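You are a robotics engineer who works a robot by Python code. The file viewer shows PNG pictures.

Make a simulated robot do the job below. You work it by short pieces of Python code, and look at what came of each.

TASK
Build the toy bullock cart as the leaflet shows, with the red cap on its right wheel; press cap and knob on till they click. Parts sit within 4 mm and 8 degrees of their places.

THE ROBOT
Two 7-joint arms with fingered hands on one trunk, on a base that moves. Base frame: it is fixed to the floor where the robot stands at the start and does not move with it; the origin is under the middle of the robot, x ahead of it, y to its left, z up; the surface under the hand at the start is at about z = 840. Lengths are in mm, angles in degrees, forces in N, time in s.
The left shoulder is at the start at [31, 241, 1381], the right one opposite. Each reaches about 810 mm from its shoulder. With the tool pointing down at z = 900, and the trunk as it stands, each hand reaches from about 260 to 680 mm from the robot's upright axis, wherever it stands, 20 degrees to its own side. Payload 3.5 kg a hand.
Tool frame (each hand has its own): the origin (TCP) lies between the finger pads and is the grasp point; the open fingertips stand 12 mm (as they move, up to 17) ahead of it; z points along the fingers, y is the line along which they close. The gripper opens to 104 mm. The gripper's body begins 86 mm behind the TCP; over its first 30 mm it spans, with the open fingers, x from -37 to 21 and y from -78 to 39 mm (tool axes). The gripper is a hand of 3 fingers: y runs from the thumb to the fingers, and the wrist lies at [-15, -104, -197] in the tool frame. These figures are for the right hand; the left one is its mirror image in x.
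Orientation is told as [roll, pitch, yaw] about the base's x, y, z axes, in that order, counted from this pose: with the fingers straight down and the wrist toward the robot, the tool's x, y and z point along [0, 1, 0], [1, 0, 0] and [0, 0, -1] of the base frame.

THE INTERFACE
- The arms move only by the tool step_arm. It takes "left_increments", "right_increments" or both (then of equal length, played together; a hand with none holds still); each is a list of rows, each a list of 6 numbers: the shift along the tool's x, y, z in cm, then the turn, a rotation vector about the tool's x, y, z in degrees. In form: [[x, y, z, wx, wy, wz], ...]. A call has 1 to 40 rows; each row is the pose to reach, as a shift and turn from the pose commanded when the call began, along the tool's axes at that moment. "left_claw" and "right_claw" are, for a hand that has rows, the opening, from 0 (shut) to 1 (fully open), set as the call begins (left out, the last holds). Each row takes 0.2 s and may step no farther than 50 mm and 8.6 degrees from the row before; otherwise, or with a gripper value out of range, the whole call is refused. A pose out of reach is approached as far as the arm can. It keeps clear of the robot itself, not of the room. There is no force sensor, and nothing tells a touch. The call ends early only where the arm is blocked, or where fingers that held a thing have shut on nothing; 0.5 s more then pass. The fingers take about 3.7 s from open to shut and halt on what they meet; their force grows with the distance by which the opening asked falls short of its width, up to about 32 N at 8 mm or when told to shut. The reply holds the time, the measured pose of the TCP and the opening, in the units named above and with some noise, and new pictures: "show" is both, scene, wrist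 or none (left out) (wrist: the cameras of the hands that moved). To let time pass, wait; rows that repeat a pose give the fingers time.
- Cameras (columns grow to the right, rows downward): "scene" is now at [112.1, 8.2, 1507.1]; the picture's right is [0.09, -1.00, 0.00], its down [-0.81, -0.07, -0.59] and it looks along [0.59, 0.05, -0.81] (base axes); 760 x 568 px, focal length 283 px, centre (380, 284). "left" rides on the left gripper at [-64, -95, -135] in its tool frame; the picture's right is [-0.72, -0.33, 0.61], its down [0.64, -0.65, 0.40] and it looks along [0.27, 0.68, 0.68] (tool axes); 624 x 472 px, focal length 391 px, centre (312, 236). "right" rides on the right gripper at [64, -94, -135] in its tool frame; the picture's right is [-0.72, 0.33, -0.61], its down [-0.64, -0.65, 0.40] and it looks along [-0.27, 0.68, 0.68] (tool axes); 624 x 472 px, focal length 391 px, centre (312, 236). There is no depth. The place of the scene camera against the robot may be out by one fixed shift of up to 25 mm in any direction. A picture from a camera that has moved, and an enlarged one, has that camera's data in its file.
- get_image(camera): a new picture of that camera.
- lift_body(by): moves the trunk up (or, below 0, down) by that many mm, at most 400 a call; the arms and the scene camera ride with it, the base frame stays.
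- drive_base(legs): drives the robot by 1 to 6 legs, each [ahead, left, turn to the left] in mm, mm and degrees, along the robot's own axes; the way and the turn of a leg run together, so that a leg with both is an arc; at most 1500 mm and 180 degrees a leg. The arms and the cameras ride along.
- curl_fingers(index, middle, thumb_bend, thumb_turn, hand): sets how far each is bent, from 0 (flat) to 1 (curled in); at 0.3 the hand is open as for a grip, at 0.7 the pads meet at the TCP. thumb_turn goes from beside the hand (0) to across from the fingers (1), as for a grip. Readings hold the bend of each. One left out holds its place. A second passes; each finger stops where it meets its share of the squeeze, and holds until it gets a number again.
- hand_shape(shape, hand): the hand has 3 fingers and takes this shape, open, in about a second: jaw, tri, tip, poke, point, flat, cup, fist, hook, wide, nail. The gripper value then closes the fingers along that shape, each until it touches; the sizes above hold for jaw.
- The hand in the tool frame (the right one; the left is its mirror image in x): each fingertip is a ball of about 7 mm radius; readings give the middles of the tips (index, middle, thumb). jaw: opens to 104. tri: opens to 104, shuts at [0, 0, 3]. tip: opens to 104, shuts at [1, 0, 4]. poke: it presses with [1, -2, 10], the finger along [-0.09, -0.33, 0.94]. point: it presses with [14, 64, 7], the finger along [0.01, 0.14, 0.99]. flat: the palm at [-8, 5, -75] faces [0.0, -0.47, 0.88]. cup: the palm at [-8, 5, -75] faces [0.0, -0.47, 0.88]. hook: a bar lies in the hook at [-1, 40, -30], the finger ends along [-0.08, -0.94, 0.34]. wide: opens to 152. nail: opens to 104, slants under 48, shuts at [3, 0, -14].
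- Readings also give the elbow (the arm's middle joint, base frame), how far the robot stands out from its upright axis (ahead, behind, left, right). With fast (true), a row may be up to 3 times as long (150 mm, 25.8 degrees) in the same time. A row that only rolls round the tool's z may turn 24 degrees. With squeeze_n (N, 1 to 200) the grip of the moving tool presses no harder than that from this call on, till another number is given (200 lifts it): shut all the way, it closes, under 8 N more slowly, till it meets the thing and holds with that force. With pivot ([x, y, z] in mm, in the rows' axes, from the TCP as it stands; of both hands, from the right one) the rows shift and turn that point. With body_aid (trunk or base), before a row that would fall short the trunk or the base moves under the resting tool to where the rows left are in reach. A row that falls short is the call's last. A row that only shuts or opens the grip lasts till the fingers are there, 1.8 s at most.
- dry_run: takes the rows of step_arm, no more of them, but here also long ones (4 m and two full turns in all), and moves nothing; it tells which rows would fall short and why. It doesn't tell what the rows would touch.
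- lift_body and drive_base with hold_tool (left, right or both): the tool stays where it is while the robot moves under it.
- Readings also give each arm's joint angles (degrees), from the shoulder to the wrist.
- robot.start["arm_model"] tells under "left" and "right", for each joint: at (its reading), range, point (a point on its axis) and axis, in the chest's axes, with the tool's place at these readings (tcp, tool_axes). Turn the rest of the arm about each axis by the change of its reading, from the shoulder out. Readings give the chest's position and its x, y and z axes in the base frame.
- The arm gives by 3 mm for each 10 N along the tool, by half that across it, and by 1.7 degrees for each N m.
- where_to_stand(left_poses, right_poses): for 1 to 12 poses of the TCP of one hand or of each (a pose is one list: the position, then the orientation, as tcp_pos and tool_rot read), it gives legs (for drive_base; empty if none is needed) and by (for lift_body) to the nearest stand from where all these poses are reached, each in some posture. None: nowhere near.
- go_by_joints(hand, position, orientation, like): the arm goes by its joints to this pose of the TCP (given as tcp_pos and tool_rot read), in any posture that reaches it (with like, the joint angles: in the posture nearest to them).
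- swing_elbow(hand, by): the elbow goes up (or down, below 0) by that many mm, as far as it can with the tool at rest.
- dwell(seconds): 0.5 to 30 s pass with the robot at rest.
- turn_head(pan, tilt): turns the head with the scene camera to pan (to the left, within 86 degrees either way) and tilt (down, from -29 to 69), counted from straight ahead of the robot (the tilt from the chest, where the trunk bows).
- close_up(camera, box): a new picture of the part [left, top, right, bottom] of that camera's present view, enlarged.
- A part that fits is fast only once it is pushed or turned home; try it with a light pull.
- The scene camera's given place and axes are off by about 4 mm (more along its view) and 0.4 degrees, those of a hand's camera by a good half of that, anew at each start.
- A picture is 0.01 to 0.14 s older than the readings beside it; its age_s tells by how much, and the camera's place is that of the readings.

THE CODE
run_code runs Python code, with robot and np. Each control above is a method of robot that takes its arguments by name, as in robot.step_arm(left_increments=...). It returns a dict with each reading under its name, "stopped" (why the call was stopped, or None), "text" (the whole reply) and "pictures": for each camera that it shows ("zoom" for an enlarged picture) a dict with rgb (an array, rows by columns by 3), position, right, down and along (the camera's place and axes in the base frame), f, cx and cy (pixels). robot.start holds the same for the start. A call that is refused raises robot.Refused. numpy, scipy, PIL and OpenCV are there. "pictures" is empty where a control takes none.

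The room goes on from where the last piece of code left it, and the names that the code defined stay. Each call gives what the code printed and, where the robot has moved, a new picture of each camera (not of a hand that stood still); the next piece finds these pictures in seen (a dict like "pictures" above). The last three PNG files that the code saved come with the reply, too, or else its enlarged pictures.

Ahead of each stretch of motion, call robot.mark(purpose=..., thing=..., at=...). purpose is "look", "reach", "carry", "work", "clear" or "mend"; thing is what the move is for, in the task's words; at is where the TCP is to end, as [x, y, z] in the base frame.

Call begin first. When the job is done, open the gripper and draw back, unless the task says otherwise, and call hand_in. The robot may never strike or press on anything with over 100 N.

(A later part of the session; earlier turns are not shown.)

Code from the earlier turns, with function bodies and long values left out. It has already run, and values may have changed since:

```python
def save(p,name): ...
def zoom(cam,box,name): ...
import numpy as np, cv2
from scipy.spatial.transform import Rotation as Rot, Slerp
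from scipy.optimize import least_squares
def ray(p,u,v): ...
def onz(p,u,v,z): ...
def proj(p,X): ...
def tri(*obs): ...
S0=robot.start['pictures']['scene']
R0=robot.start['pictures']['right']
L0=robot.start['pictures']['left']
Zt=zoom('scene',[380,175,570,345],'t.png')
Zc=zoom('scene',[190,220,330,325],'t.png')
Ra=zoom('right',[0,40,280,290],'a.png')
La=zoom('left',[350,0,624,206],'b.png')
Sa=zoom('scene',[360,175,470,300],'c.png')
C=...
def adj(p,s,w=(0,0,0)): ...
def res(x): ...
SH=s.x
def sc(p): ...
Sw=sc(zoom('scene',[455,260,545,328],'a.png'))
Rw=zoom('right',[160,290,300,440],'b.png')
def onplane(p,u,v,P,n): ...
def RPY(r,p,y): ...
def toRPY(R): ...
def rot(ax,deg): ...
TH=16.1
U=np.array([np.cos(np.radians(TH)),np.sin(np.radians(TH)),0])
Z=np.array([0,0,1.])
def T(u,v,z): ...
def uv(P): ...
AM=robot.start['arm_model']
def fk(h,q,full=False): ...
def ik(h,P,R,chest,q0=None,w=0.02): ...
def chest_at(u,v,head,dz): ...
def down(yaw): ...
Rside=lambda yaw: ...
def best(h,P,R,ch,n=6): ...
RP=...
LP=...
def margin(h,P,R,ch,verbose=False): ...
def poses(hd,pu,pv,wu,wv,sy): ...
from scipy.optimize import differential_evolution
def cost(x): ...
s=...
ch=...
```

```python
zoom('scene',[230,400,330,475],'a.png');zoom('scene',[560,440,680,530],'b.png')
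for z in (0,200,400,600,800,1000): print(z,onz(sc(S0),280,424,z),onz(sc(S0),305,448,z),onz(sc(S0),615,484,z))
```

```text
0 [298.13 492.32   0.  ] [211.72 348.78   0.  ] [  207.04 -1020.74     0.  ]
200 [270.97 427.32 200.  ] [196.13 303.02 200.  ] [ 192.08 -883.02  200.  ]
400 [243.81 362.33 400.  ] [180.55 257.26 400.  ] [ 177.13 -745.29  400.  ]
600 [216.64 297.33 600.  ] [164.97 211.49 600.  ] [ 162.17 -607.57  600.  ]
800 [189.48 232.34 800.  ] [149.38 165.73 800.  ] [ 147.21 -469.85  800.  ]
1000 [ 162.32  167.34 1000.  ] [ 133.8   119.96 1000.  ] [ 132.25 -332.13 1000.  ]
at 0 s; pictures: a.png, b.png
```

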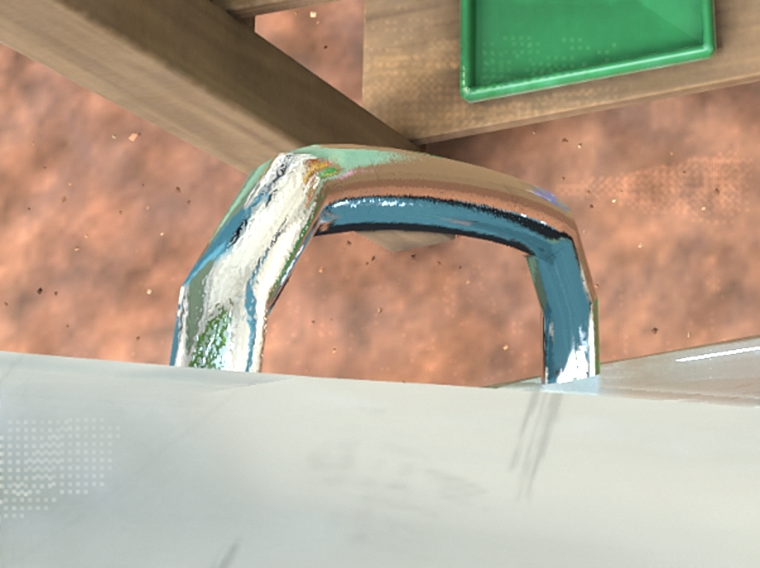

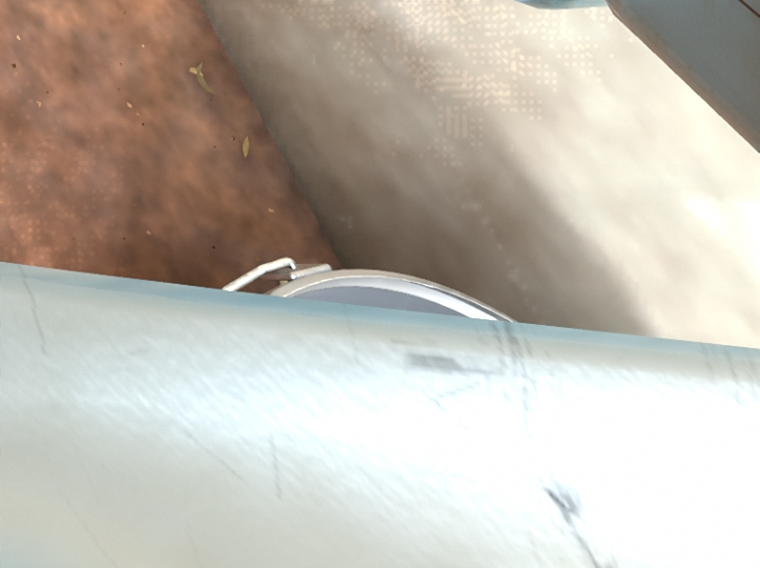

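```python
robot.mark(purpose='reach',thing='wheel with axle',at=[525,21,1028])
r=robot.drive_base(legs=[[27,2,24]]); print(r['text']); S1=r['pictures']['scene']; ST1=r
Z1t=zoom('scene',[440,190,660,400],'t.png')
r=robot.lift_body(by=-150); print(r['text']); ST=r
```

```text
time_s: 1.9
left_tcp_pos: [292.8, 317.0, 1125.0]
left_tool_rot: [0.0, 0.0, 24.0]
left_finger_gap: 103.5
left_shape: jaw
left_bend: [0.3, 0.3, 0.3, 0.97]
left_fingertips: [[-5.9, 58.3, 3.3], [10.8, 59.0, 4.5], [-0.2, -58.6, 2.2]]
left_joint angles: [18.3, 18.1, -22.4, 141.2, 8.6, -115.0, 31.2]
left_elbow: [21.3, 356.9, 1112.1]
right_tcp_pos: [521.9, 19.2, 1177.2]
right_tool_rot: [-0.1, 0.0, 23.8]
right_finger_gap: 103.7
right_shape: jaw
right_bend: [0.3, 0.3, 0.3, 0.97]
right_fingertips: [[6.4, 58.0, 2.9], [-11.0, 58.9, 3.7], [-0.6, -59.5, 2.4]]
right_joint angles: [36.0, 15.6, -17.7, 123.5, 15.5, -115.1, 25.7]
right_elbow: [352.2, -188.0, 1155.0]
trunk travel left (down, up): [-476.0, 278.0]
robot x, y, heading: [22.0, 8.2, 23.8]
stands out: [535.0, 240.0, 390.0, 376.0]
chest position: [35.2, 10.9, 1381.7]
chest axes: [[0.914, 0.4047, -0.0299], [-0.4049, 0.9144, -0.0002], [0.0272, 0.0123, 0.9996]]
head pan, tilt: [5.3, 54.0]
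time_s: 4.3
left_tcp_pos: [295.7, 319.3, 962.6]
left_tool_rot: [-0.1, 2.2, 23.9]
left_finger_gap: 103.5
left_shape: jaw
left_bend: [0.3, 0.3, 0.3, 0.97]
left_fingertips: [[-5.9, 58.3, 3.3], [10.8, 59.0, 4.5], [-0.2, -58.6, 2.2]]
left_joint angles: [22.2, 24.2, -26.6, 143.9, 13.1, -115.3, 39.4]
left_elbow: [30.4, 395.9, 968.4]
right_tcp_pos: [523.0, 18.4, 1028.0]
right_tool_rot: [-0.1, -0.1, 23.8]
right_finger_gap: 103.7
right_shape: jaw
right_bend: [0.3, 0.3, 0.3, 0.97]
right_fingertips: [[6.4, 58.0, 2.9], [-11.0, 58.9, 3.7], [-0.6, -59.5, 2.4]]
right_joint angles: [42.1, 25.6, -24.5, 130.0, 25.2, -115.4, 38.6]
right_elbow: [393.2, -223.9, 1021.6]
trunk travel left (down, up): [-326.0, 428.0]
robot x, y, heading: [21.9, 8.2, 23.8]
stands out: [535.0, 240.0, 423.0, 430.0]
chest position: [60.5, 22.1, 1231.7]
chest axes: [[0.9089, 0.4029, -0.1075], [-0.4052, 0.9142, 0.0], [0.0983, 0.0436, 0.9942]]
head pan, tilt: [5.3, 54.0]
at 4 s; pictures: scene, right, left, t.png
```

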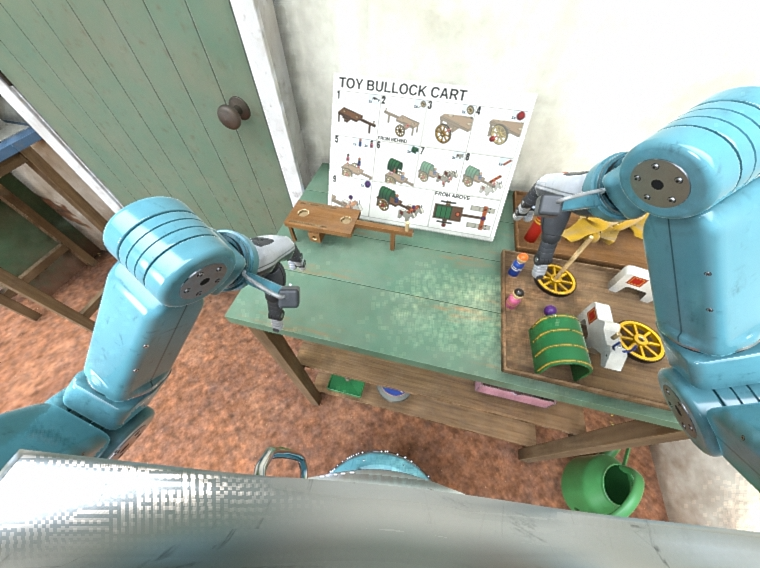

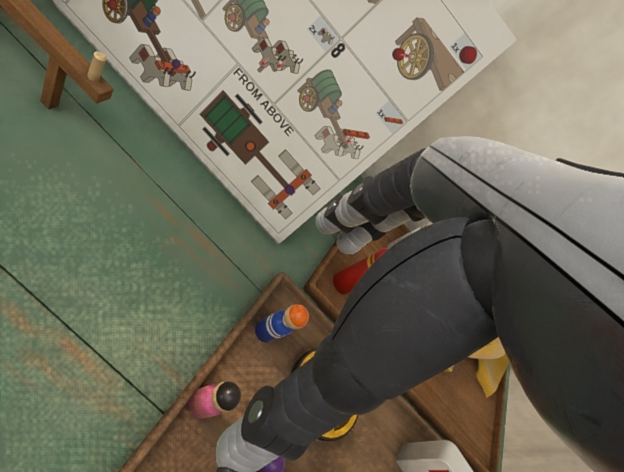

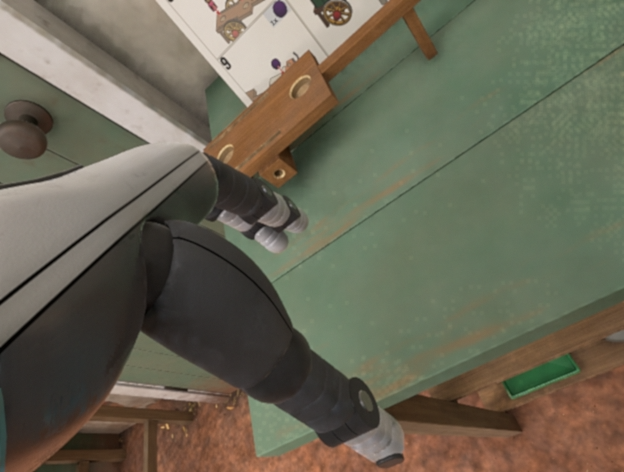

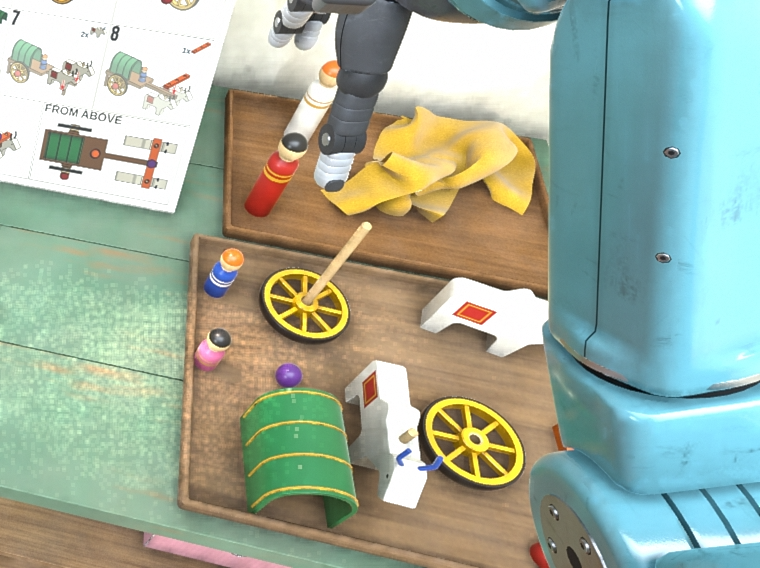

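```python
S2=seen['scene'];R2=seen['right'];L2=seen['left']
zoom('scene',[322,130,432,222],'a.png')
S2c=zoom('scene',[280,170,425,278],'b.png')
S2t=zoom('scene',[455,185,655,385],'c.png')
print({k:v for k,v in S2.items() if k!='rgb'})
```

```text
{'position': array([ 157.4,   74.6, 1355.6]), 'right': array([ 0.49, -0.87,  0.  ]), 'down': array([-0.71, -0.39, -0.59]), 'along': array([ 0.51,  0.29, -0.81]), 'f': 282.8, 'cx': 380.0, 'cy': 284.0, 'age_s': 0.034}
at 4 s; pictures: a.png, b.png, c.png
```

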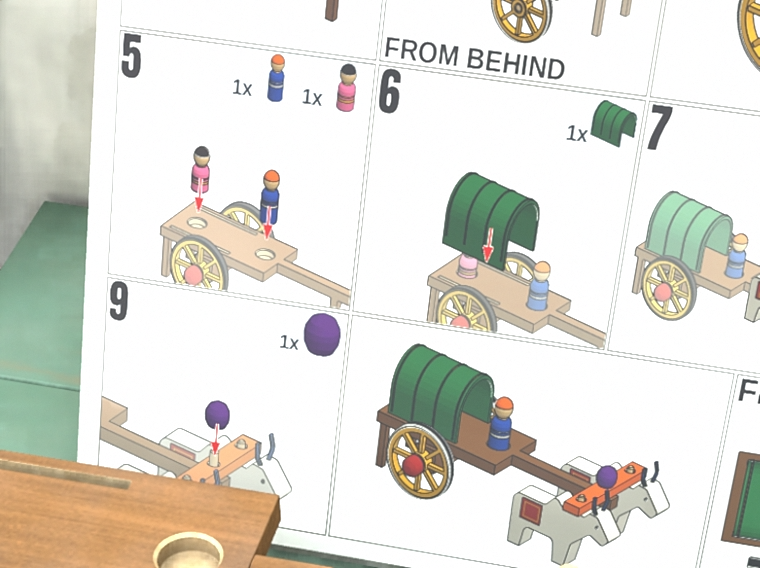

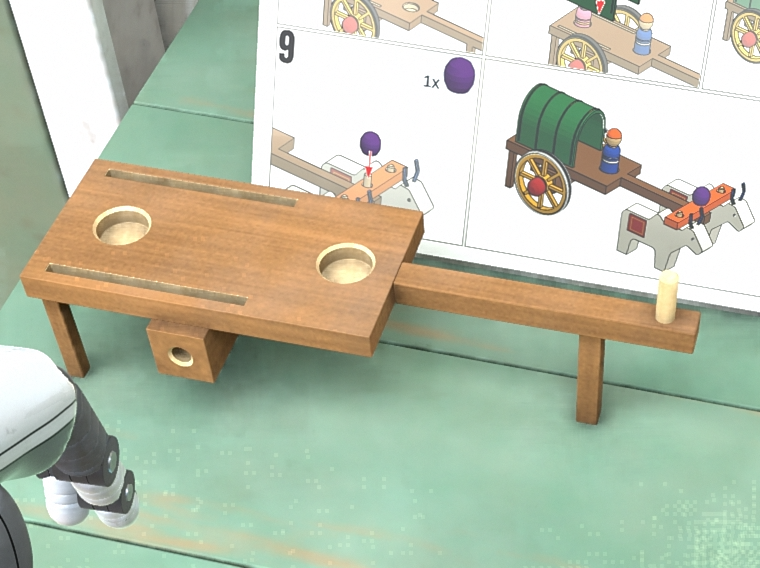

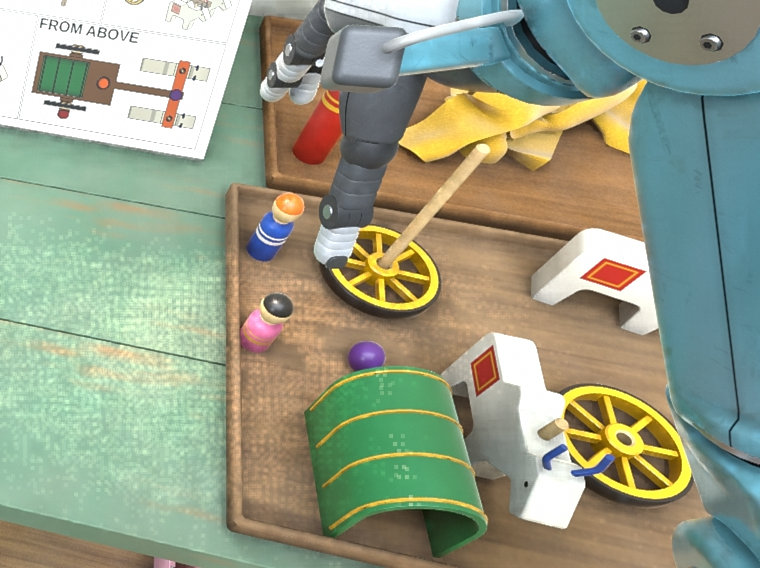

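```python
L2c=zoom('left',[190,0,450,200],'a.png')
R2c=zoom('right',[0,0,180,136],'b.png')
R2t=zoom('right',[120,170,440,430],'c.png')
```

```text
at 4 s; pictures: a.png, b.png, c.png
```

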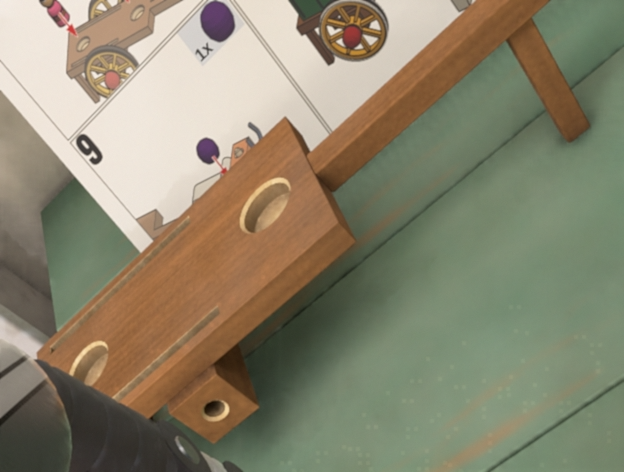

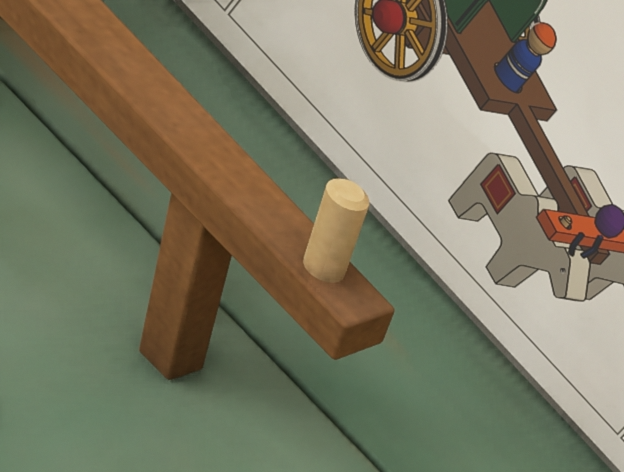

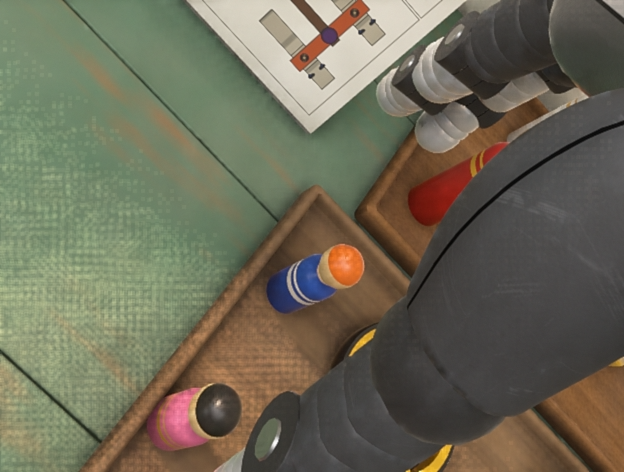

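```python
def tag(c,st,*ps):
    for p in ps: p['cam']=c;p['st']=st
tag('scene',0,S0,Sa,Zt,Zc);tag('right',0,R0,Ra,Rw);tag('left',0,L0,La)
tag('scene',1,S1,Z1t,S2,S2c,S2t);tag('right',1,R2,R2c,R2t);tag('left',1,L2,L2c)
def zoom(cam,box,name='t.png'):
    r=robot.close_up(camera=cam,box=[float(b) for b in box]); p=r['pictures']['zoom']; tag(cam,1,p)
    if name: save(p,name)
    return p
C['purple']+=[(Z1t,288.5,375),(S2t,367,357)]
C['bluehead']+=[(Z1t,232,260),(S2t,288,208),(R2t,341,266.5)]
C['pinkhead']+=[(Z1t,219,339.5),(S2t,276.5,308.5),(R2t,216,411)]
C['redhead']+=[(Z1t,293,147)]
C['leafcorner']+=[(Z1t,175,211.5),(S2t,203,158),(R2t,309.5,131)]
C['leafknob']+=[(Z1t,153,163),(S2t,176.5,95),(R2t,329.5,36)]
C['axletop']+=[(Z1t,367,226.5),(S2t,483,149)]
C['axlebase']+=[(Z1t,308.5,300),(S2t,384.5,262.5)]
C['wheel2']=[(Zt,413.5,369),(Rw,252,143),(Z1t,476,438),(S2t,625,438)]
C['pegB']=[(Zt,348,383),(Rw,39,132),(Z1t,412,433),(S2t,562,424)]
C['peg']+=[(S2c,668.5,276),(R2c,346,191.5)]
C['fh']=[(Zc,354,266),(S2c,346,263),(L2c,265.5,206)]
C['rh']=[(S2c,122.5,225.5),(L2c,89,364),(L0,222,408)]
C['hole']=[(Zc,232,392),(S2c,180,357),(L2c,216,411)]
C['dFRb']=[(Zc,405,338),(S2c,371,356),(L2c,355.5,241)]
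C['dFL']=[(S2c,423,211),(L2c,286,116)]
C['blkFb']=[(Zc,271,403),(S2c,214,382),(L2c,258.5,407)]
C['blkRb']=[(Zc,217,410),(S2c,159,373),(L2c,213.5,443)]
C['footFR']=[(Zc,620,323),(S2c,597,424),(L2c,590,128),(R2c,169,380)]
C['footRR']=[(S2c,577,421),(L2c,570,143),(R2c,140,351)]
C['poleRb']=[(Zc,674,247),(S2c,694,353),(R2c,336,359)]
C['poleLt']=[(S2c,700,312),(R2c,395,310)]
C['leafcap']=[(S2c,537,187),(L2c,352.5,36.5),(R2c,390,17)]
CI={'scene':0,'right':6,'left':12}
def cal(p,x=None):
    x=CAL if x is None else x
    i=CI[p['cam']];A=np.array([p['right'],p['down'],p['along']]).T
    u_,s_,v_=np.linalg.svd(A);A=u_@v_
    pos=np.array(p['position'])+A@x[i:i+3];A=A@Rot.from_rotvec(np.radians(x[i+3:i+6])).as_matrix()
    if i==0: pos=pos+x[18:21]
    if p['st']==0:
        Rz=Rot.from_rotvec([0,0,np.radians(x[23])]).as_matrix();pos=Rz@pos+np.r_[x[21:23],0];A=Rz@A
    q=dict(p);q.update(position=pos,right=A[:,0],down=A[:,1],along=A[:,2]);return q
PRI=np.array([15]*3+[.4]*3+[2.5]*3+[.25]*3+[2.5]*3+[.25]*3+[15]*3+[3,3,.3])
def bres(x):
    out=[];cache={}
    for k,v in C.items():
        ob=[]
        for p,u,w in v:
            if id(p) not in cache: cache[id(p)]=cal(p,x)
            ob.append((cache[id(p)],u,w))
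        X,_=tri(*ob)
        for p,u,w in ob:
            o,d=ray(p,u,w); out+=list((X-o)-d*((X-o)@d))
    return np.r_[np.array(out)/0.5,x/PRI]
s=least_squares(bres,np.zeros(24),loss='soft_l1');CAL=s.x
print(CAL.reshape(-1,3));print(np.sqrt(np.diag(np.linalg.inv(s.jac.T@s.jac))).reshape(-1,3))
def ctri(*ob): return tri(*[(cal(p),u,v) for p,u,v in ob])
PT={}
for k,v in C.items():
    X,e=ctri(*v);PT[k]=X;print(k,X,uv(X),e)
```

```text
[[  1.54   3.2    7.96]
 [ -0.55   0.18  -0.16]
 [ -1.33  -0.04   3.6 ]
 [  0.04  -0.11  -0.  ]
 [ -1.04  -0.07  -4.12]
 [ -0.11   0.27   0.24]
 [-10.54  -2.45  -8.58]
 [  0.99   1.34   0.02]]
[[ 2.58  7.7  10.52]
 [ 0.11  0.11  0.17]
 [ 2.22  1.94  3.64]
 [ 0.16  0.16  0.16]
 [ 2.05  2.    3.63]
 [ 0.17  0.17  0.16]
 [ 1.08  1.44 12.65]
 [ 1.15  1.39  0.06]]
purple [559.15 -85.86 855.91] [ 513.41 -237.55  855.91] [0.4, 0.2, 0.1, 0.6, 0.4]
bluehead [625.61   0.12 897.01] [ 601.1  -173.37  897.01] [0.4, 0.3, 0.4, 0.1, 0.2, 0.2]
pinkhead [542.28 -15.39 886.52] [ 516.75 -165.17  886.52] [0.1, 0.1, 0.2, 0.2, 0.3, 0.2]
redhead [750.87  -9.71 942.34] [ 718.73 -217.56  942.34] [0.3, 0.2, 0.4, 0.8]
whitehead [882.64 -20.98 939.97] [ 842.2  -264.92  939.97] [0.2, 0.2]
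leafcorner [702.77  67.52 844.35] [ 693.93 -130.01  844.35] [0.5, 0.0, 0.7, 0.9, 0.4, 1.1]
leafknob [716.1  107.88 887.08] [717.93 -94.94 887.08] [0.2, 0.2, 0.5, 0.7, 0.3, 0.6]
axletop [643.88 -80.99 981.02] [ 596.17 -256.37  981.02] [0.2, 0.8, 0.5, 0.2]
axlebase [644.52 -80.99 861.39] [ 596.78 -256.55  861.39] [0.5, 0.3, 0.6, 0.9, 0.4]
clothtip [807.6  -64.51 849.25] [ 758.04 -285.94  849.25] [1.2, 0.5, 0.7]
red [ 502.18 -307.3   854.61] [ 397.27 -434.51  854.61] [0.3, 0.3]
wheel2 [ 573.93 -240.85  860.64] [ 484.63 -390.56  860.64] [0.1, 0.4, 0.5, 0.1]
peg [569.21 238.48 930.91] [613.02  71.28 930.91] [0.3, 1.7, 0.7, 0.8]
pegB [ 507.26 -166.17  926.5 ] [ 441.28 -300.32  926.5 ] [0.3, 0.2, 0.8, 0.4]
fh [534.59 372.2  906.83] [616.84 209.35 906.83] [0.1, 0.1, 0.0]
rh [507.35 469.2  906.89] [617.57 310.11 906.89] [0.8, 0.4, 0.3]
hole [473.43 419.54 881.03] [571.21 271.79 881.03] [0.1, 0.1, 0.2]
dFRb [502.37 339.89 895.82] [576.92 187.25 895.82] [0.1, 0.2, 0.2]
dFL [578.7  360.47 907.28] [655.97 185.84 907.28] [0.2, 0.2]
blkFb [476.33 406.47 869.44] [570.37 258.44 869.44] [0.2, 0.2, 0.2]
blkRb [469.73 430.86 869.1 ] [570.79 283.7  869.1 ] [0.2, 0.3, 0.1]
footFR [560.25 261.76 840.09] [610.86  96.13 840.09] [0.2, 0.4, 0.1, 0.1]
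footRR [557.54 270.25 840.53] [610.62 105.03 840.53] [0.1, 0.1, 0.1]
poleRb [568.3  223.62 897.41] [608.03  57.25 897.41] [0.5, 0.4, 0.1]
poleLt [581.24 227.71 907.39] [621.59  57.59 907.39] [0.1, 0.1]
leafcap [646.72 340.26 880.63] [715.72 147.57 880.63] [0.4, 0.3, 0.2]
at 4 s; pictures: none, as the robot has not moved
```

```python
Lf=zoom('left',[190,140,330,260],'a.png')
Sf=zoom('scene',[255,225,335,285],'b.png')
Sg=zoom('scene',[485,160,615,290],'c.png')
```

```text
at 4 s; pictures: a.png, b.png, c.png
```

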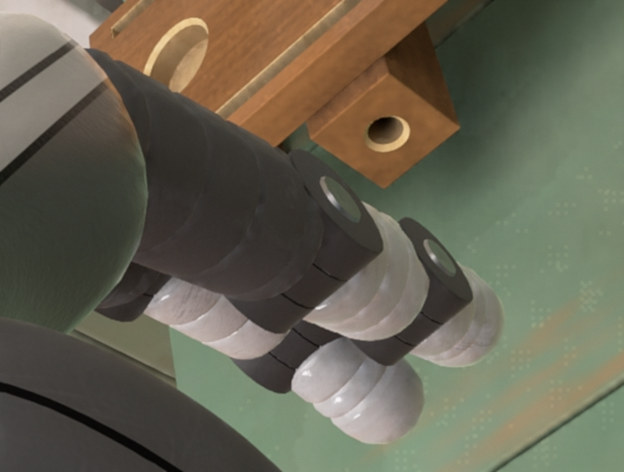

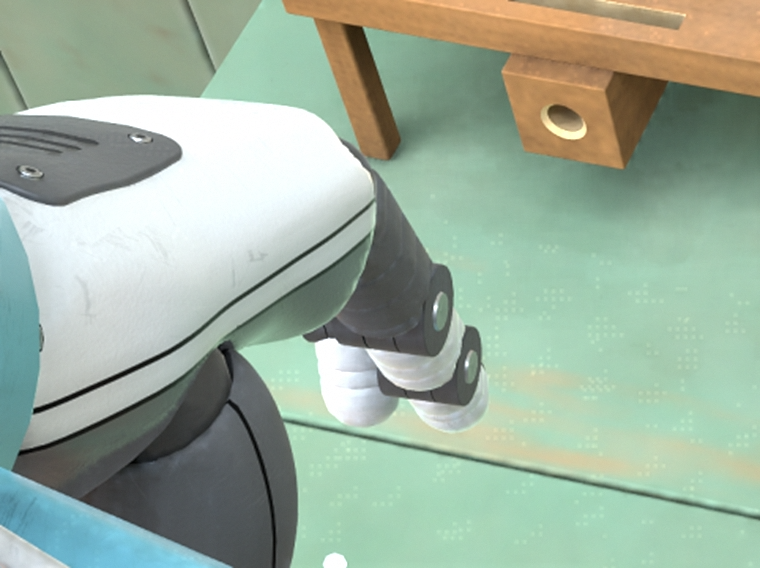

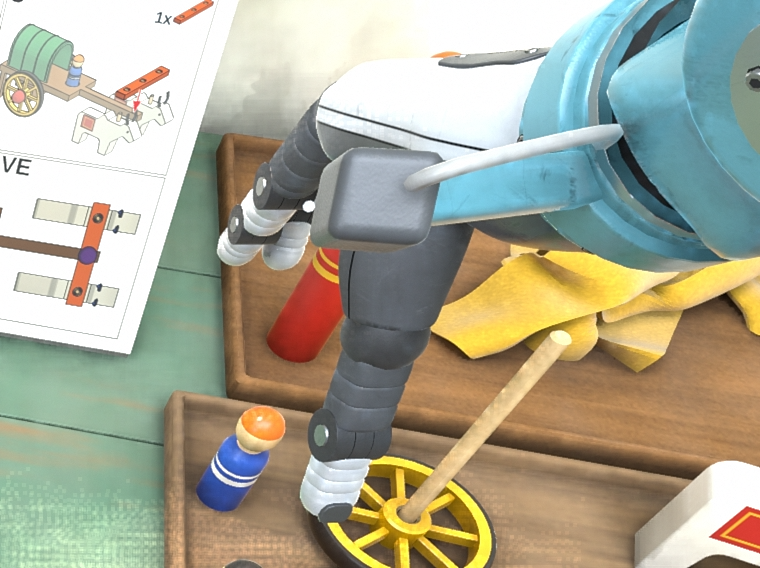

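```python
def pose(h,st=None):
    st=ST if st is None else st
    return np.array(st[h+'_tcp_pos'],float),RPY(*st[h+'_tool_rot'])
def intool(h,X,st=None):
    P,R=pose(h,st);return R.T@(X-P)
for n,a,b in [('pip',(340,199),(440,311)),('dip',(440,257),(470,366)),('tip',(462,326),(452,398)),('mtip',(380,402),(360,392))]:
    X,e=ctri((Lf,*a),(Sf,*b));print(n,intool('left',X),e)
X,e=ctri((R2t,268,440),(Sg,321,434));print('thumb ip',intool('right',X),e)
print(proj(cal(Sg),pose('right')[0]),proj(cal(Sf),pose('left')[0]),proj(cal(Sg),cal(R2)['position']))
h=PT['hole']
for a,b in [((365,137),(411,130)),((368,133),(403,129))]: print(np.linalg.norm(onplane(cal(Lf),*a,h,U)-onplane(cal(Lf),*b,h,U)))
print('axle',np.linalg.norm(onz(cal(Sg),549,336,980)-onz(cal(Sg),571,346,980)))
```

```text
pip [-16.42  45.15 -37.19] [1.1, 1.1]
dip [-14.22  54.53 -12.82] [0.9, 0.9]
tip [-4.85 62.56  6.01] [0.8, 0.8]
mtip [10.72 59.47  2.94] [0.7, 0.7]
thumb ip [ 11.42 -52.14 -19.39] [0.3, 0.3]
[294.75 358.12] [314.93 650.12] [343.91 220.97]
11.310449986103116
8.579127858603862
axle 8.57248161184305
at 4 s; pictures: none, as the robot has not moved
```

```python
CMD={h:pose(h) for h in('left','right')}
def dense(P0,R0,wps,v,w):
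    # wps: (P,R[,v]); returns cost s, positions, rotations
    Ps=[P0];Rs=[R0];s=[0]
    for wp in wps:
        P,R=np.array(wp[0],float),(wp[1] if wp[1] is not None else Rs[-1]);vv=wp[2] if len(wp)>2 else v
        a=np.degrees(Rot.from_matrix(R@Rs[-1].T).magnitude())
        s.append(s[-1]+max(np.linalg.norm(P-Ps[-1])/vv,a/w,1e-3));Ps.append(P);Rs.append(R)
    return np.array(s),np.array(Ps),Rot.from_matrix(np.array(Rs))
def mkrows(spec,v=35,w=7.5,n=None):
    D={h:dense(*CMD[h],wps,v,w) for h,wps in spec.items()}
    smax=max(d[0][-1] for d in D.values())
    N=max(int(np.ceil(smax+(1 if smax>1.2 else 0))),n or 1)
    wt=np.ones(N)
    if N>2: wt[0]=wt[-1]=.5
    f=np.cumsum(wt)/wt.sum();out={};ends={};ab={}
    for h,(s,Ps,Rs) in D.items():
        t=np.clip(f*s[-1],0,s[-1]);P=np.stack([np.interp(t,s,Ps[:,i]) for i in range(3)],1);R=Slerp(s,Rs)(t).as_matrix()
        P0,R0=CMD[h]
        out[h+'_increments']=[[float(x) for x in np.r_[R0.T@(p-P0)/10,np.degrees(Rot.from_matrix(R0.T@r).as_rotvec())]] for p,r in zip(P,R)]
        ends[h]=(P[-1],R[-1])
    return out,ends
def rep(hs=('left','right')):
    for h in hs:
        P,R=pose(h);e=toRPY(rot(Z,-TH)@R)
        print(h,'uvz',uv(P).round(1),'rpy_t',e.round(1),'err',uv(P-CMD[h][0]).round(1),uv(np.degrees(Rot.from_matrix(R@CMD[h][1].T).as_rotvec())).round(1),'gap',ST[h+'_finger_gap'],'\n   tips',ST[h+'_fingertips'],'q',ST[h+'_joint angles'],'elbow',uv(np.array(ST[h+'_elbow'])).round())
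def go(left=None,right=None,lc=None,rc=None,v=35,w=7.5,n=None,dry=False,**kw):
    global ST
    spec={h:x for h,x in(('left',left),('right',right)) if x is not None}
    rows,ends=mkrows(spec,v,w,n)
    if dry:
        r=robot.dry_run(**rows);print(len(list(rows.values())[0]),'rows:',r['text']);return r
    if lc is not None: rows['left_claw']=float(lc)
    if rc is not None: rows['right_claw']=float(rc)
    r=robot.step_arm(**rows,**kw);ST=r
    for h in spec:
        CMD[h]=ends[h]
    print('t',r['time_s'],'stopped',r['stopped']);rep(spec)
    extra=[l for l in r['text'].split('\n') if not l.startswith(('time_s','left_','right_','trunk','robot x','stands','chest','head'))]
    if extra: print(extra)
    if r['stopped']:
        for h in spec: CMD[h]=pose(h)
        raise RuntimeError('stopped')
    return r
def grip(h,c,n=1,**kw): return go(**{h:[CMD[h]],h[0]+'c':c},n=n,**kw)
def mark(p,t,P): robot.mark(purpose=p,thing=t,at=[float(x) for x in P])
Rg=down(20);AX=(PT['axletop']+PT['axlebase'])/2
Pg=np.r_[PT['axletop'][:2],968]+2.0*Rg[:,0]
CG=T(616.8,206.5,907)
Rpath=[(Pg+T(-15,25,48),down(18)),(Pg+Z*30,Rg,25)]
Lpath=[(T(470,215,975),down(3)),(CG+T(-10,0,55),down(0)),(CG+Z*35,down(0),20)]
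go(left=Lpath,right=Rpath,dry=True)
```

```text
9 rows: every row is in reach
left fingertips at the last pose, as now bent (base frame): [[594.0, 380.0, 936.0], [590.0, 396.0, 935.0], [480.0, 353.0, 937.0]]
right fingertips at the last pose, as now bent (base frame): [[685.0, -40.0, 993.0], [696.0, -53.0, 992.0], [594.0, -113.0, 995.0]]
at 4 s; pictures: scene
```

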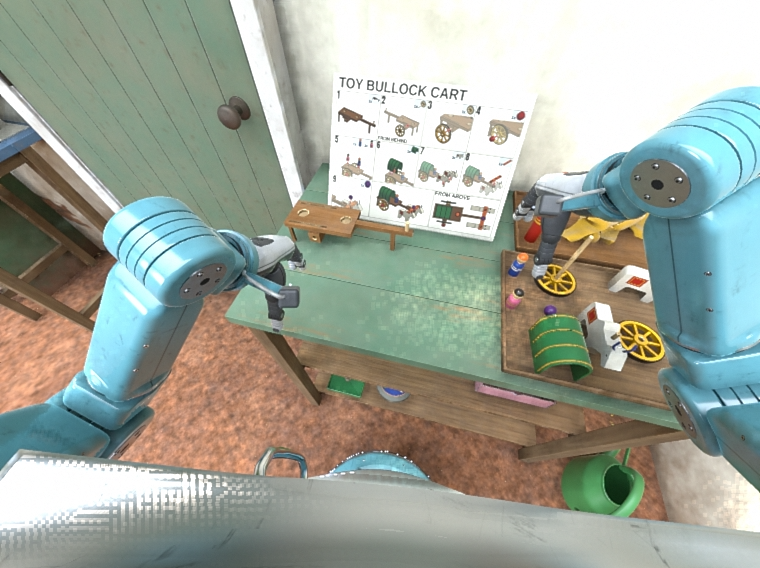

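```python
mark('reach','wheel with axle and cart body',Pg)
go(left=Lpath,right=Rpath,rc=0.25,n=12);
```

```text
t 7.2 stopped None
left uvz [618.8 206.  938.6] rpy_t [0.  0.1 0.2] err [ 2.  -0.5 -3.4] [-0.   0.1  0.2] gap 103.5 
   tips [[-5.9, 58.3, 3.3], [10.8, 59.0, 4.5], [-0.2, -58.6, 2.2]] q [51.9, 12.3, -34.0, 83.2, 19.3, -81.8, 24.8] elbow [ 272.  324. 1042.]
right uvz [ 594.8 -253.1  997.3] rpy_t [ 0.3  0.3 19.8] err [-0.6  1.4 -0.7] [ 0.2  0.4 -0.2] gap 26.4 
   tips [[6.5, 20.2, 3.5], [-11.3, 20.5, 4.4], [0.1, -21.3, 3.6]] q [38.9, 45.2, -14.3, 106.2, 49.1, -85.7, 11.5] elbow [ 286. -416. 1062.]
["left joints allow a turn about the tool's z of: [80.0, -90.0]", "right joints allow a turn about the tool's z of: [60.0, -120.0]"]
at 7 s; pictures: scene, right, left
```

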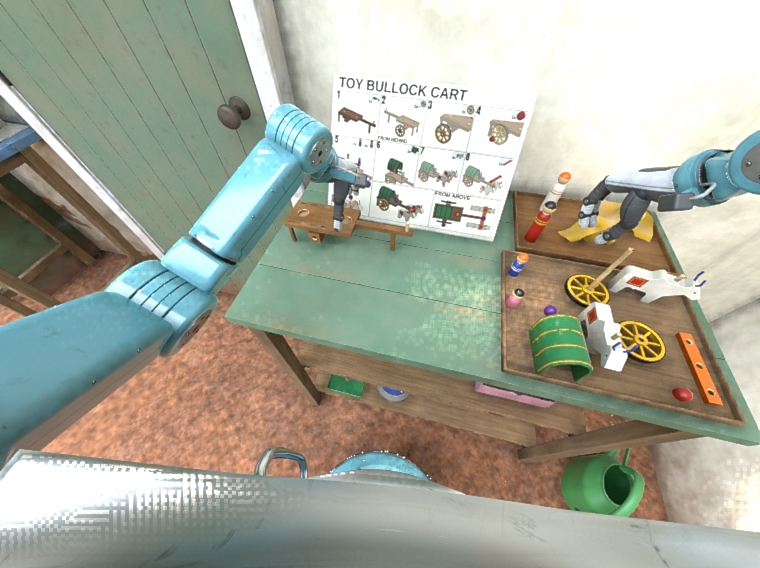

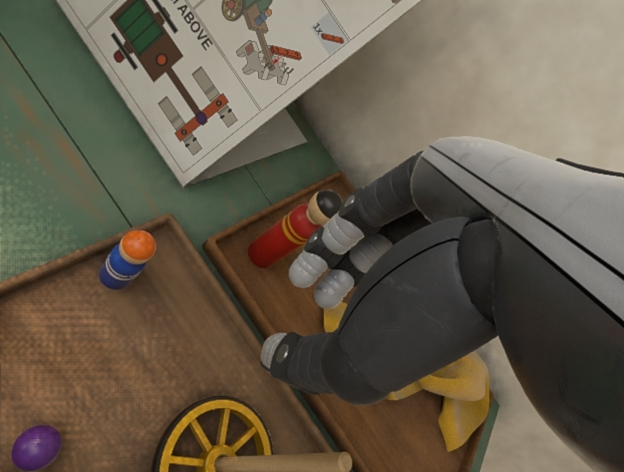

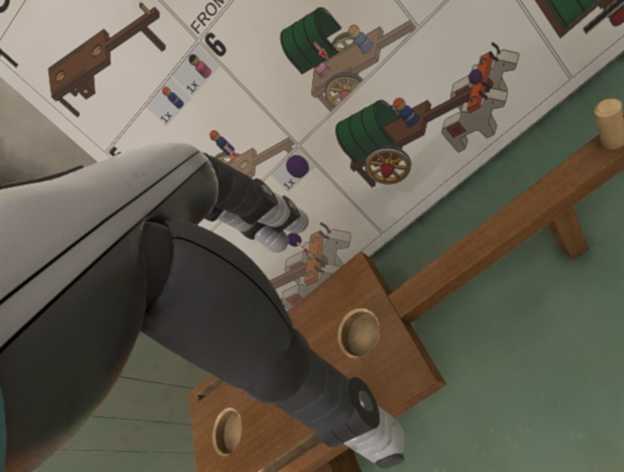

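```python
S3a=zoom('scene',[500,235,650,347],'a.png')
R3a=zoom('right',[0,200,370,472],'b.png')
S3b=zoom('scene',[560,255,740,415],'c.png')
```

```text
at 7 s; pictures: a.png, b.png, c.png
```

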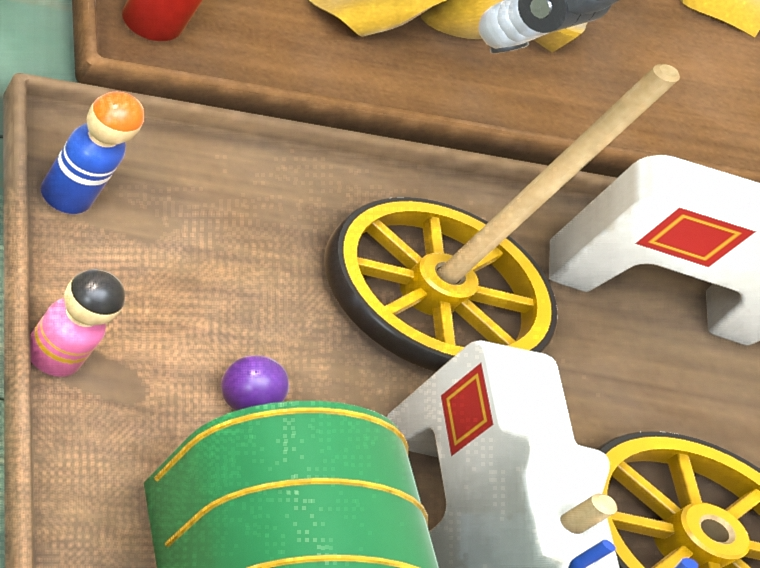

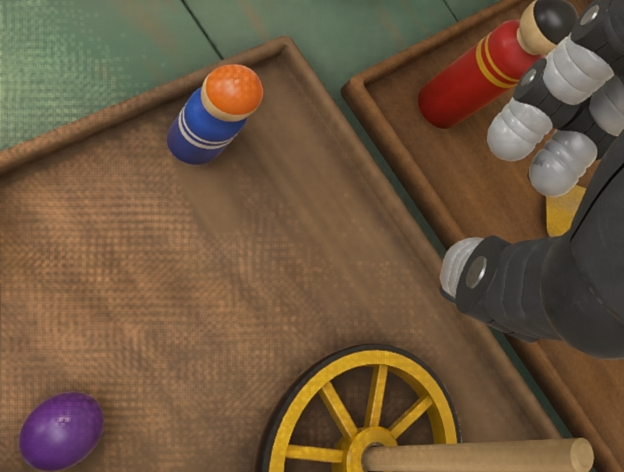

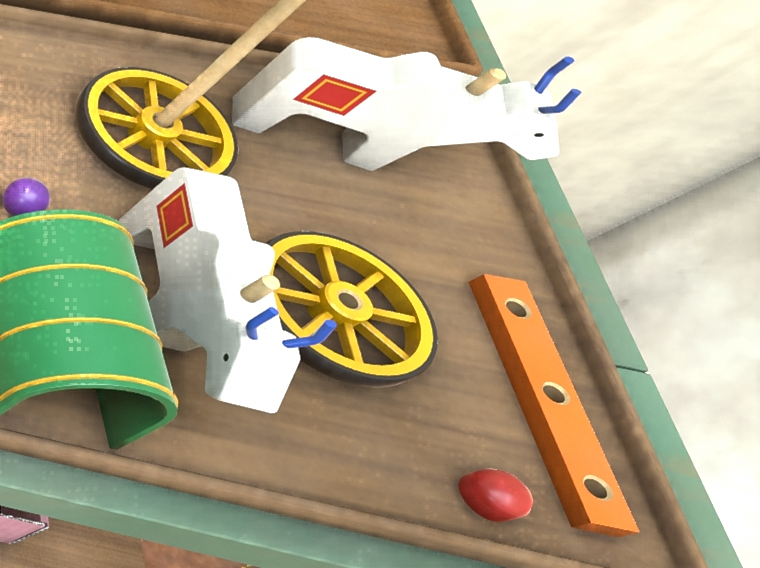

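```python
def pr(n,*ob):
    X,e=ctri(*ob);print(n,'base',X.round(1),'uvz',uv(X).round(1),e);return X
top=pr('top',(S3a,667,73.5),(R3a,583,452));base=pr('base',(S3a,450,274),(R3a,374,459))
pr('blue',(S3a,115.5,119),(R3a,232,93));pr('purple',(S3a,255,383),(R3a,62,431))
tag('scene',0,Sw) 
Sw0=adj(Sw,-SH[:3],-SH[3:]);Sw0['cam']='scene';Sw0['st']=0
PT['y1']=pr('y1',(Sw0,478,137),(Rw,443.5,171),(S3b,517.5,308));PT['y2']=pr('y2',(Sw0,542.5,248),(Rw,425,279),(S3b,555.5,393));PT['y3']=pr('y3',(Sw0,613,366),(S3b,598,488))
PT['cap']=pr('cap',(Sw0,495,430),(Rw,290,411),(S3b,496,494))
PT['wheel2']=pr('w2',(Sw0,255,210),(Rw,252,143),(S3b,350,300))
PT['pegB']=pr('pegB',(Sw0,91,248),(Rw,39,132),(S3b,271,283))
PT['pegA']=pr('pegA',(Zt,446,205),(S3b,497,75),(R0,291,256))
```

```text
top base [ 648.8 -144.6  979.5] uvz [ 583.3 -318.8  979.5] [0.6, 0.6]
base base [ 646.7 -143.7  861.1] uvz [ 581.4 -317.4  861.1] [0.1, 0.1]
blue base [625.4  -0.1 896.9] uvz [ 600.9 -173.5  896.9] [0.3, 0.3]
purple base [559.  -85.8 855.8] uvz [ 513.3 -237.5  855.8] [0.1, 0.1]
y1 base [ 617.6 -322.4  853.6] uvz [ 503.9 -481.   853.6] [0.4, 0.4, 0.3]
y2 base [ 573.2 -335.4  853.9] uvz [ 457.7 -481.2  853.9] [0.2, 0.2, 0.1]
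y3 base [ 529.8 -349.5  853.1] uvz [ 412.1 -482.7  853.1] [0.3, 0.3]
cap base [ 503.3 -308.4  852.1] uvz [ 398.1 -435.9  852.1] [0.1, 0.2, 0.2]
w2 base [ 573.6 -240.8  861.1] uvz [ 484.3 -390.5  861.1] [0.7, 0.3, 0.5]
pegB base [ 507.1 -166.4  926.7] uvz [ 441.1 -300.5  926.7] [0.3, 0.1, 0.4]
pegA base [ 697.4 -262.4  925.8] uvz [ 597.2 -445.5  925.8] [0.5, 1.3, 1.1]
at 7 s; pictures: none, as the robot has not moved
```

```python
Pg=T(582.8,-318.3,968)+2.0*Rg[:,0]
mark('reach','wheel with axle',Pg)
go(right=[(T(592,-270,1008),Rg),(Pg+Z*38,Rg,25),(Pg,Rg,14)]);
zoom('right',[230,240,390,400],'a.png');zoom('scene',[590,205,680,275],'b.png');
```

```text
t 9.0 stopped None
right uvz [ 582.  -312.6  966.7] rpy_t [ 0.3  0.3 19.8] err [-0.1  3.9 -1.3] [ 0.2  0.4 -0.2] gap 26.4 
   tips [[6.5, 20.2, 3.5], [-11.3, 20.5, 4.4], [0.1, -21.3, 3.6]] q [27.2, 51.4, -5.9, 104.5, 54.7, -78.1, 4.2] elbow [ 244. -449. 1061.]
["right joints allow a turn about the tool's z of: [70.0, -160.0]"]
at 9 s; pictures: scene, right, a.png, b.png
```

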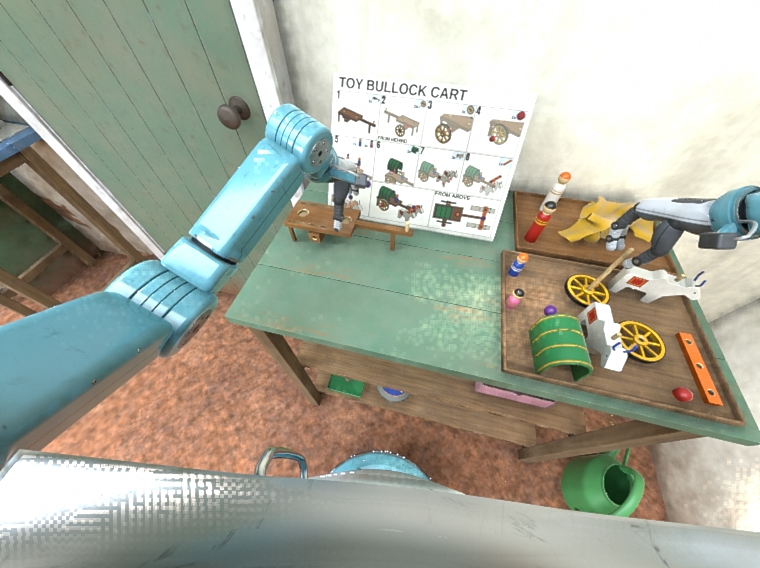

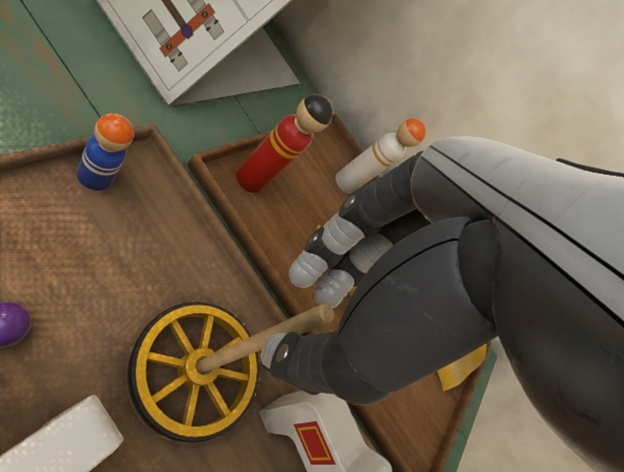

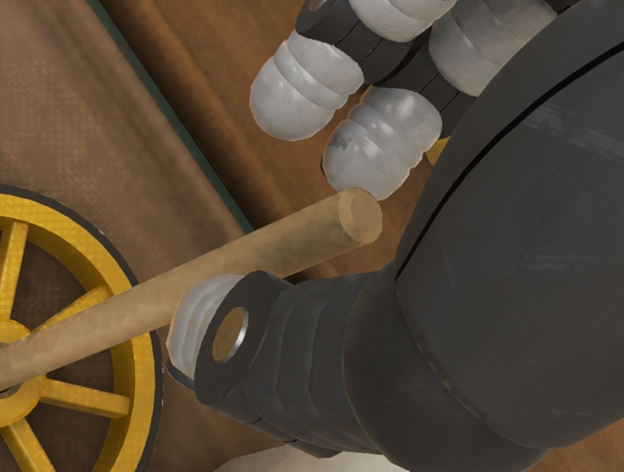

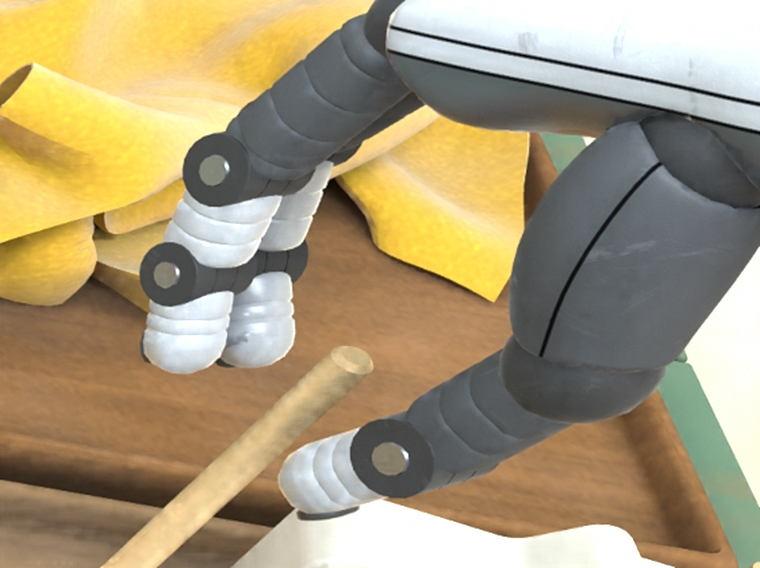

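```python
Ra4=zoom('right',[230,240,390,400],None);Sa4=zoom('scene',[590,205,680,275],None)
top=pr('top',(Ra4,362,215),(Sa4,352,360));print(intool('right',top))
r=robot.get_image(camera='right');print(r.keys(), r['text'])
def campose(h,n=6):
    Ps=[];Rs=[]
    p0=robot.start['pictures'][h];A0=np.array([p0['right'],p0['down'],p0['along']]).T;P0,R0_=pose(h,robot.start)
    for i in range(n):
        p=robot.get_image(camera=h)['pictures'][h];Ps.append(p['position']);Rs.append(np.array([p['right'],p['down'],p['along']]).T)
    return np.array(Ps),np.array(Rs)
a,b=campose('right',3);print(a,[intool('right',x) for x in a],intool('right',R0['position'],robot.start))
```

```text
top base [ 643.8 -143.6  982. ] uvz [ 578.7 -316.5  982. ] [1.1, 1.1]
[ -2.51  -4.55 -15.27]
dict_keys(['stopped', 'text', 'taken', 'pictures']) taken
[[ 530.1 -144.7 1102.2]
 [ 530.1 -144.7 1102.2]
 [ 530.1 -144.7 1102.2]] [array([  63.91,  -97.91, -134.66]), array([  63.91,  -97.91, -134.66]), array([  63.91,  -97.91, -134.66])] [  63.63  -95.21 -134.8 ]
at 9 s; pictures: 050_zoom.png, 051_zoom.png
```

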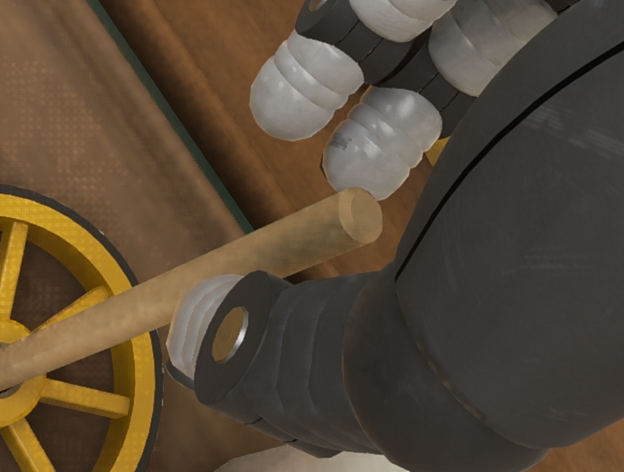

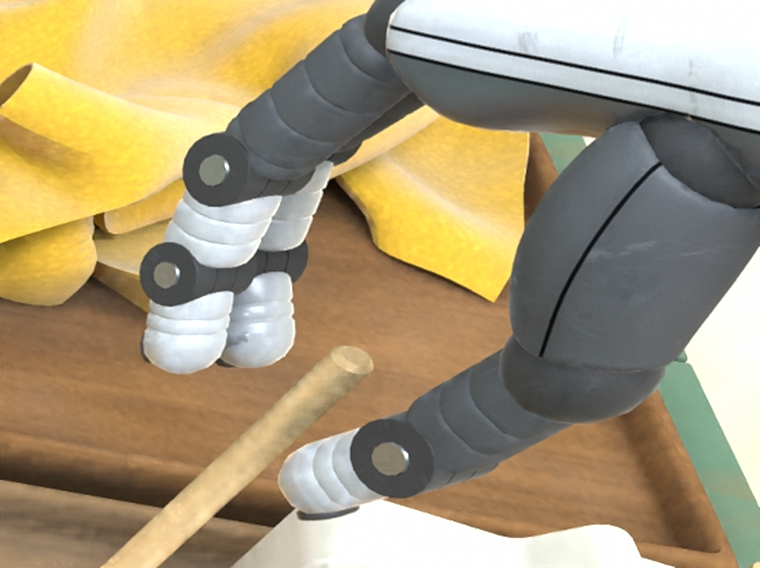

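```python
def Acam(p):
    A=np.array([p['right'],p['down'],p['along']]).T;u_,s_,v_=np.linalg.svd(A);return u_@v_
MOUNT={}
for h,p in(('right',R0),('left',L0)):
    P,R=pose(h,robot.start);MOUNT[h]=(R.T@(np.array(p['position'])-P),R.T@Acam(p));print(h,MOUNT[h][0])
def tcp_from_cam(p,h):
    R=Acam(p)@MOUNT[h][1].T;return np.array(p['position'])-R@MOUNT[h][0],R
for n,p,h in(('R2',R2,'right'),('R2c',R2c,'right'),('R3a',R3a,'right'),('Ra4',Ra4,'right'),('seen',seen['right'],'right'),('L2',L2,'left'),('Lnow',robot.get_image(camera='left')['pictures']['left'],'left')):
    P,R=tcp_from_cam(p,h);print(n,P,uv(P),toRPY(rot(Z,-TH)@R))
print(uv(CMD['right'][0]),uv(CMD['left'][0]));print(ST['text'])
print(S2['position'],S3a['position'],Sa4['position'])
r=robot.dry_run(right_increments=[[0]*6],left_increments=[[0]*6]);print(r)
```

```text
right [  63.63  -95.21 -134.8 ]
left [ -62.33  -95.61 -134.5 ]
R2 [ 522.44   20.24 1028.81] [ 507.56 -125.44 1028.81] [ 0.01 -0.07  7.73]
R2c [ 522.44   20.24 1028.81] [ 507.56 -125.44 1028.81] [ 0.01 -0.07  7.73]
R3a [643.06 -77.47 997.4 ] [ 596.35 -252.77  997.4 ] [ 0.38  0.23 19.92]
Ra4 [ 643.47 -140.    966.52] [ 579.41 -312.96  966.52] [ 0.3   0.33 19.95]
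seen [ 643.47 -140.    966.52] [ 579.41 -312.96  966.52] [ 0.3   0.33 19.95]
L2 [298.39 319.3  962.11] [375.23 224.03 962.11] [-0.13  2.32  7.89]
Lnow [537.89 370.27 938.63] [619.48 206.58 938.63] [-0.05  0.13  0.27]
[ 582.12 -316.42  968.  ] [616.8 206.5 942. ]
time_s: 9.0
left_tcp_pos: [537.7, 369.5, 938.4]
left_tool_rot: [0.0, 0.1, 16.3]
left_finger_gap: 103.5
left_shape: jaw
left_bend: [0.3, 0.3, 0.3, 0.97]
left_fingertips: [[-5.9, 58.3, 3.3], [10.8, 59.0, 4.5], [-0.2, -58.6, 2.2]]
left_joint angles: [51.9, 12.3, -34.0, 83.2, 19.2, -81.8, 24.8]
left_elbow: [172.0, 386.7, 1041.7]
right_tcp_pos: [645.9, -138.9, 966.7]
right_tool_rot: [0.3, 0.3, 35.9]
right_finger_gap: 26.4
right_shape: jaw
right_bend: [0.6, 0.6, 0.6, 1.0]
right_fingertips: [[6.5, 20.2, 3.5], [-11.3, 20.5, 4.4], [0.1, -21.3, 3.6]]
right_joint angles: [27.2, 51.4, -5.9, 104.5, 54.7, -78.1, 4.2]
right_elbow: [358.6, -363.4, 1060.8]
right joints allow a turn about the tool's z of: [70.0, -160.0]
trunk travel left (down, up): [-326.0, 428.0]
robot x, y, heading: [22.0, 8.2, 23.8]
stands out: [692.0, 240.0, 360.0, 547.0]
chest position: [60.8, 22.2, 1231.7]
chest axes: [[0.9089, 0.4028, -0.1078], [-0.4052, 0.9142, 0.0], [0.0986, 0.0437, 0.9942]]
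head pan, tilt: [5.3, 54.0]
[ 157.4   74.6 1355.6] [ 157.5   74.8 1355.5] [ 157.7   74.8 1355.5]
{'stopped': None, 'text': 'every row is in reach\nleft fingertips at the last pose, as now bent (base frame): [[594.0, 380.0, 936.0], [590.0, 396.0, 935.0], [480.0, 353.0, 937.0]]\nright fingertips at the last pose, as now bent (base frame): [[659.0, -125.0, 962.0], [669.0, -139.0, 962.0], [629.0, -154.0, 963.0]]', 'every row is in reach': '', 'left fingertips at the last pose, as now bent (base frame)': [[594.0, 380.0, 936.0], [590.0, 396.0, 935.0], [480.0, 353.0, 937.0]], 'right fingertips at the last pose, as now bent (base frame)': [[659.0, -125.0, 962.0], [669.0, -139.0, 962.0], [629.0, -154.0, 963.0]], 'pictures': {}}
at 9 s; pictures: scene
```

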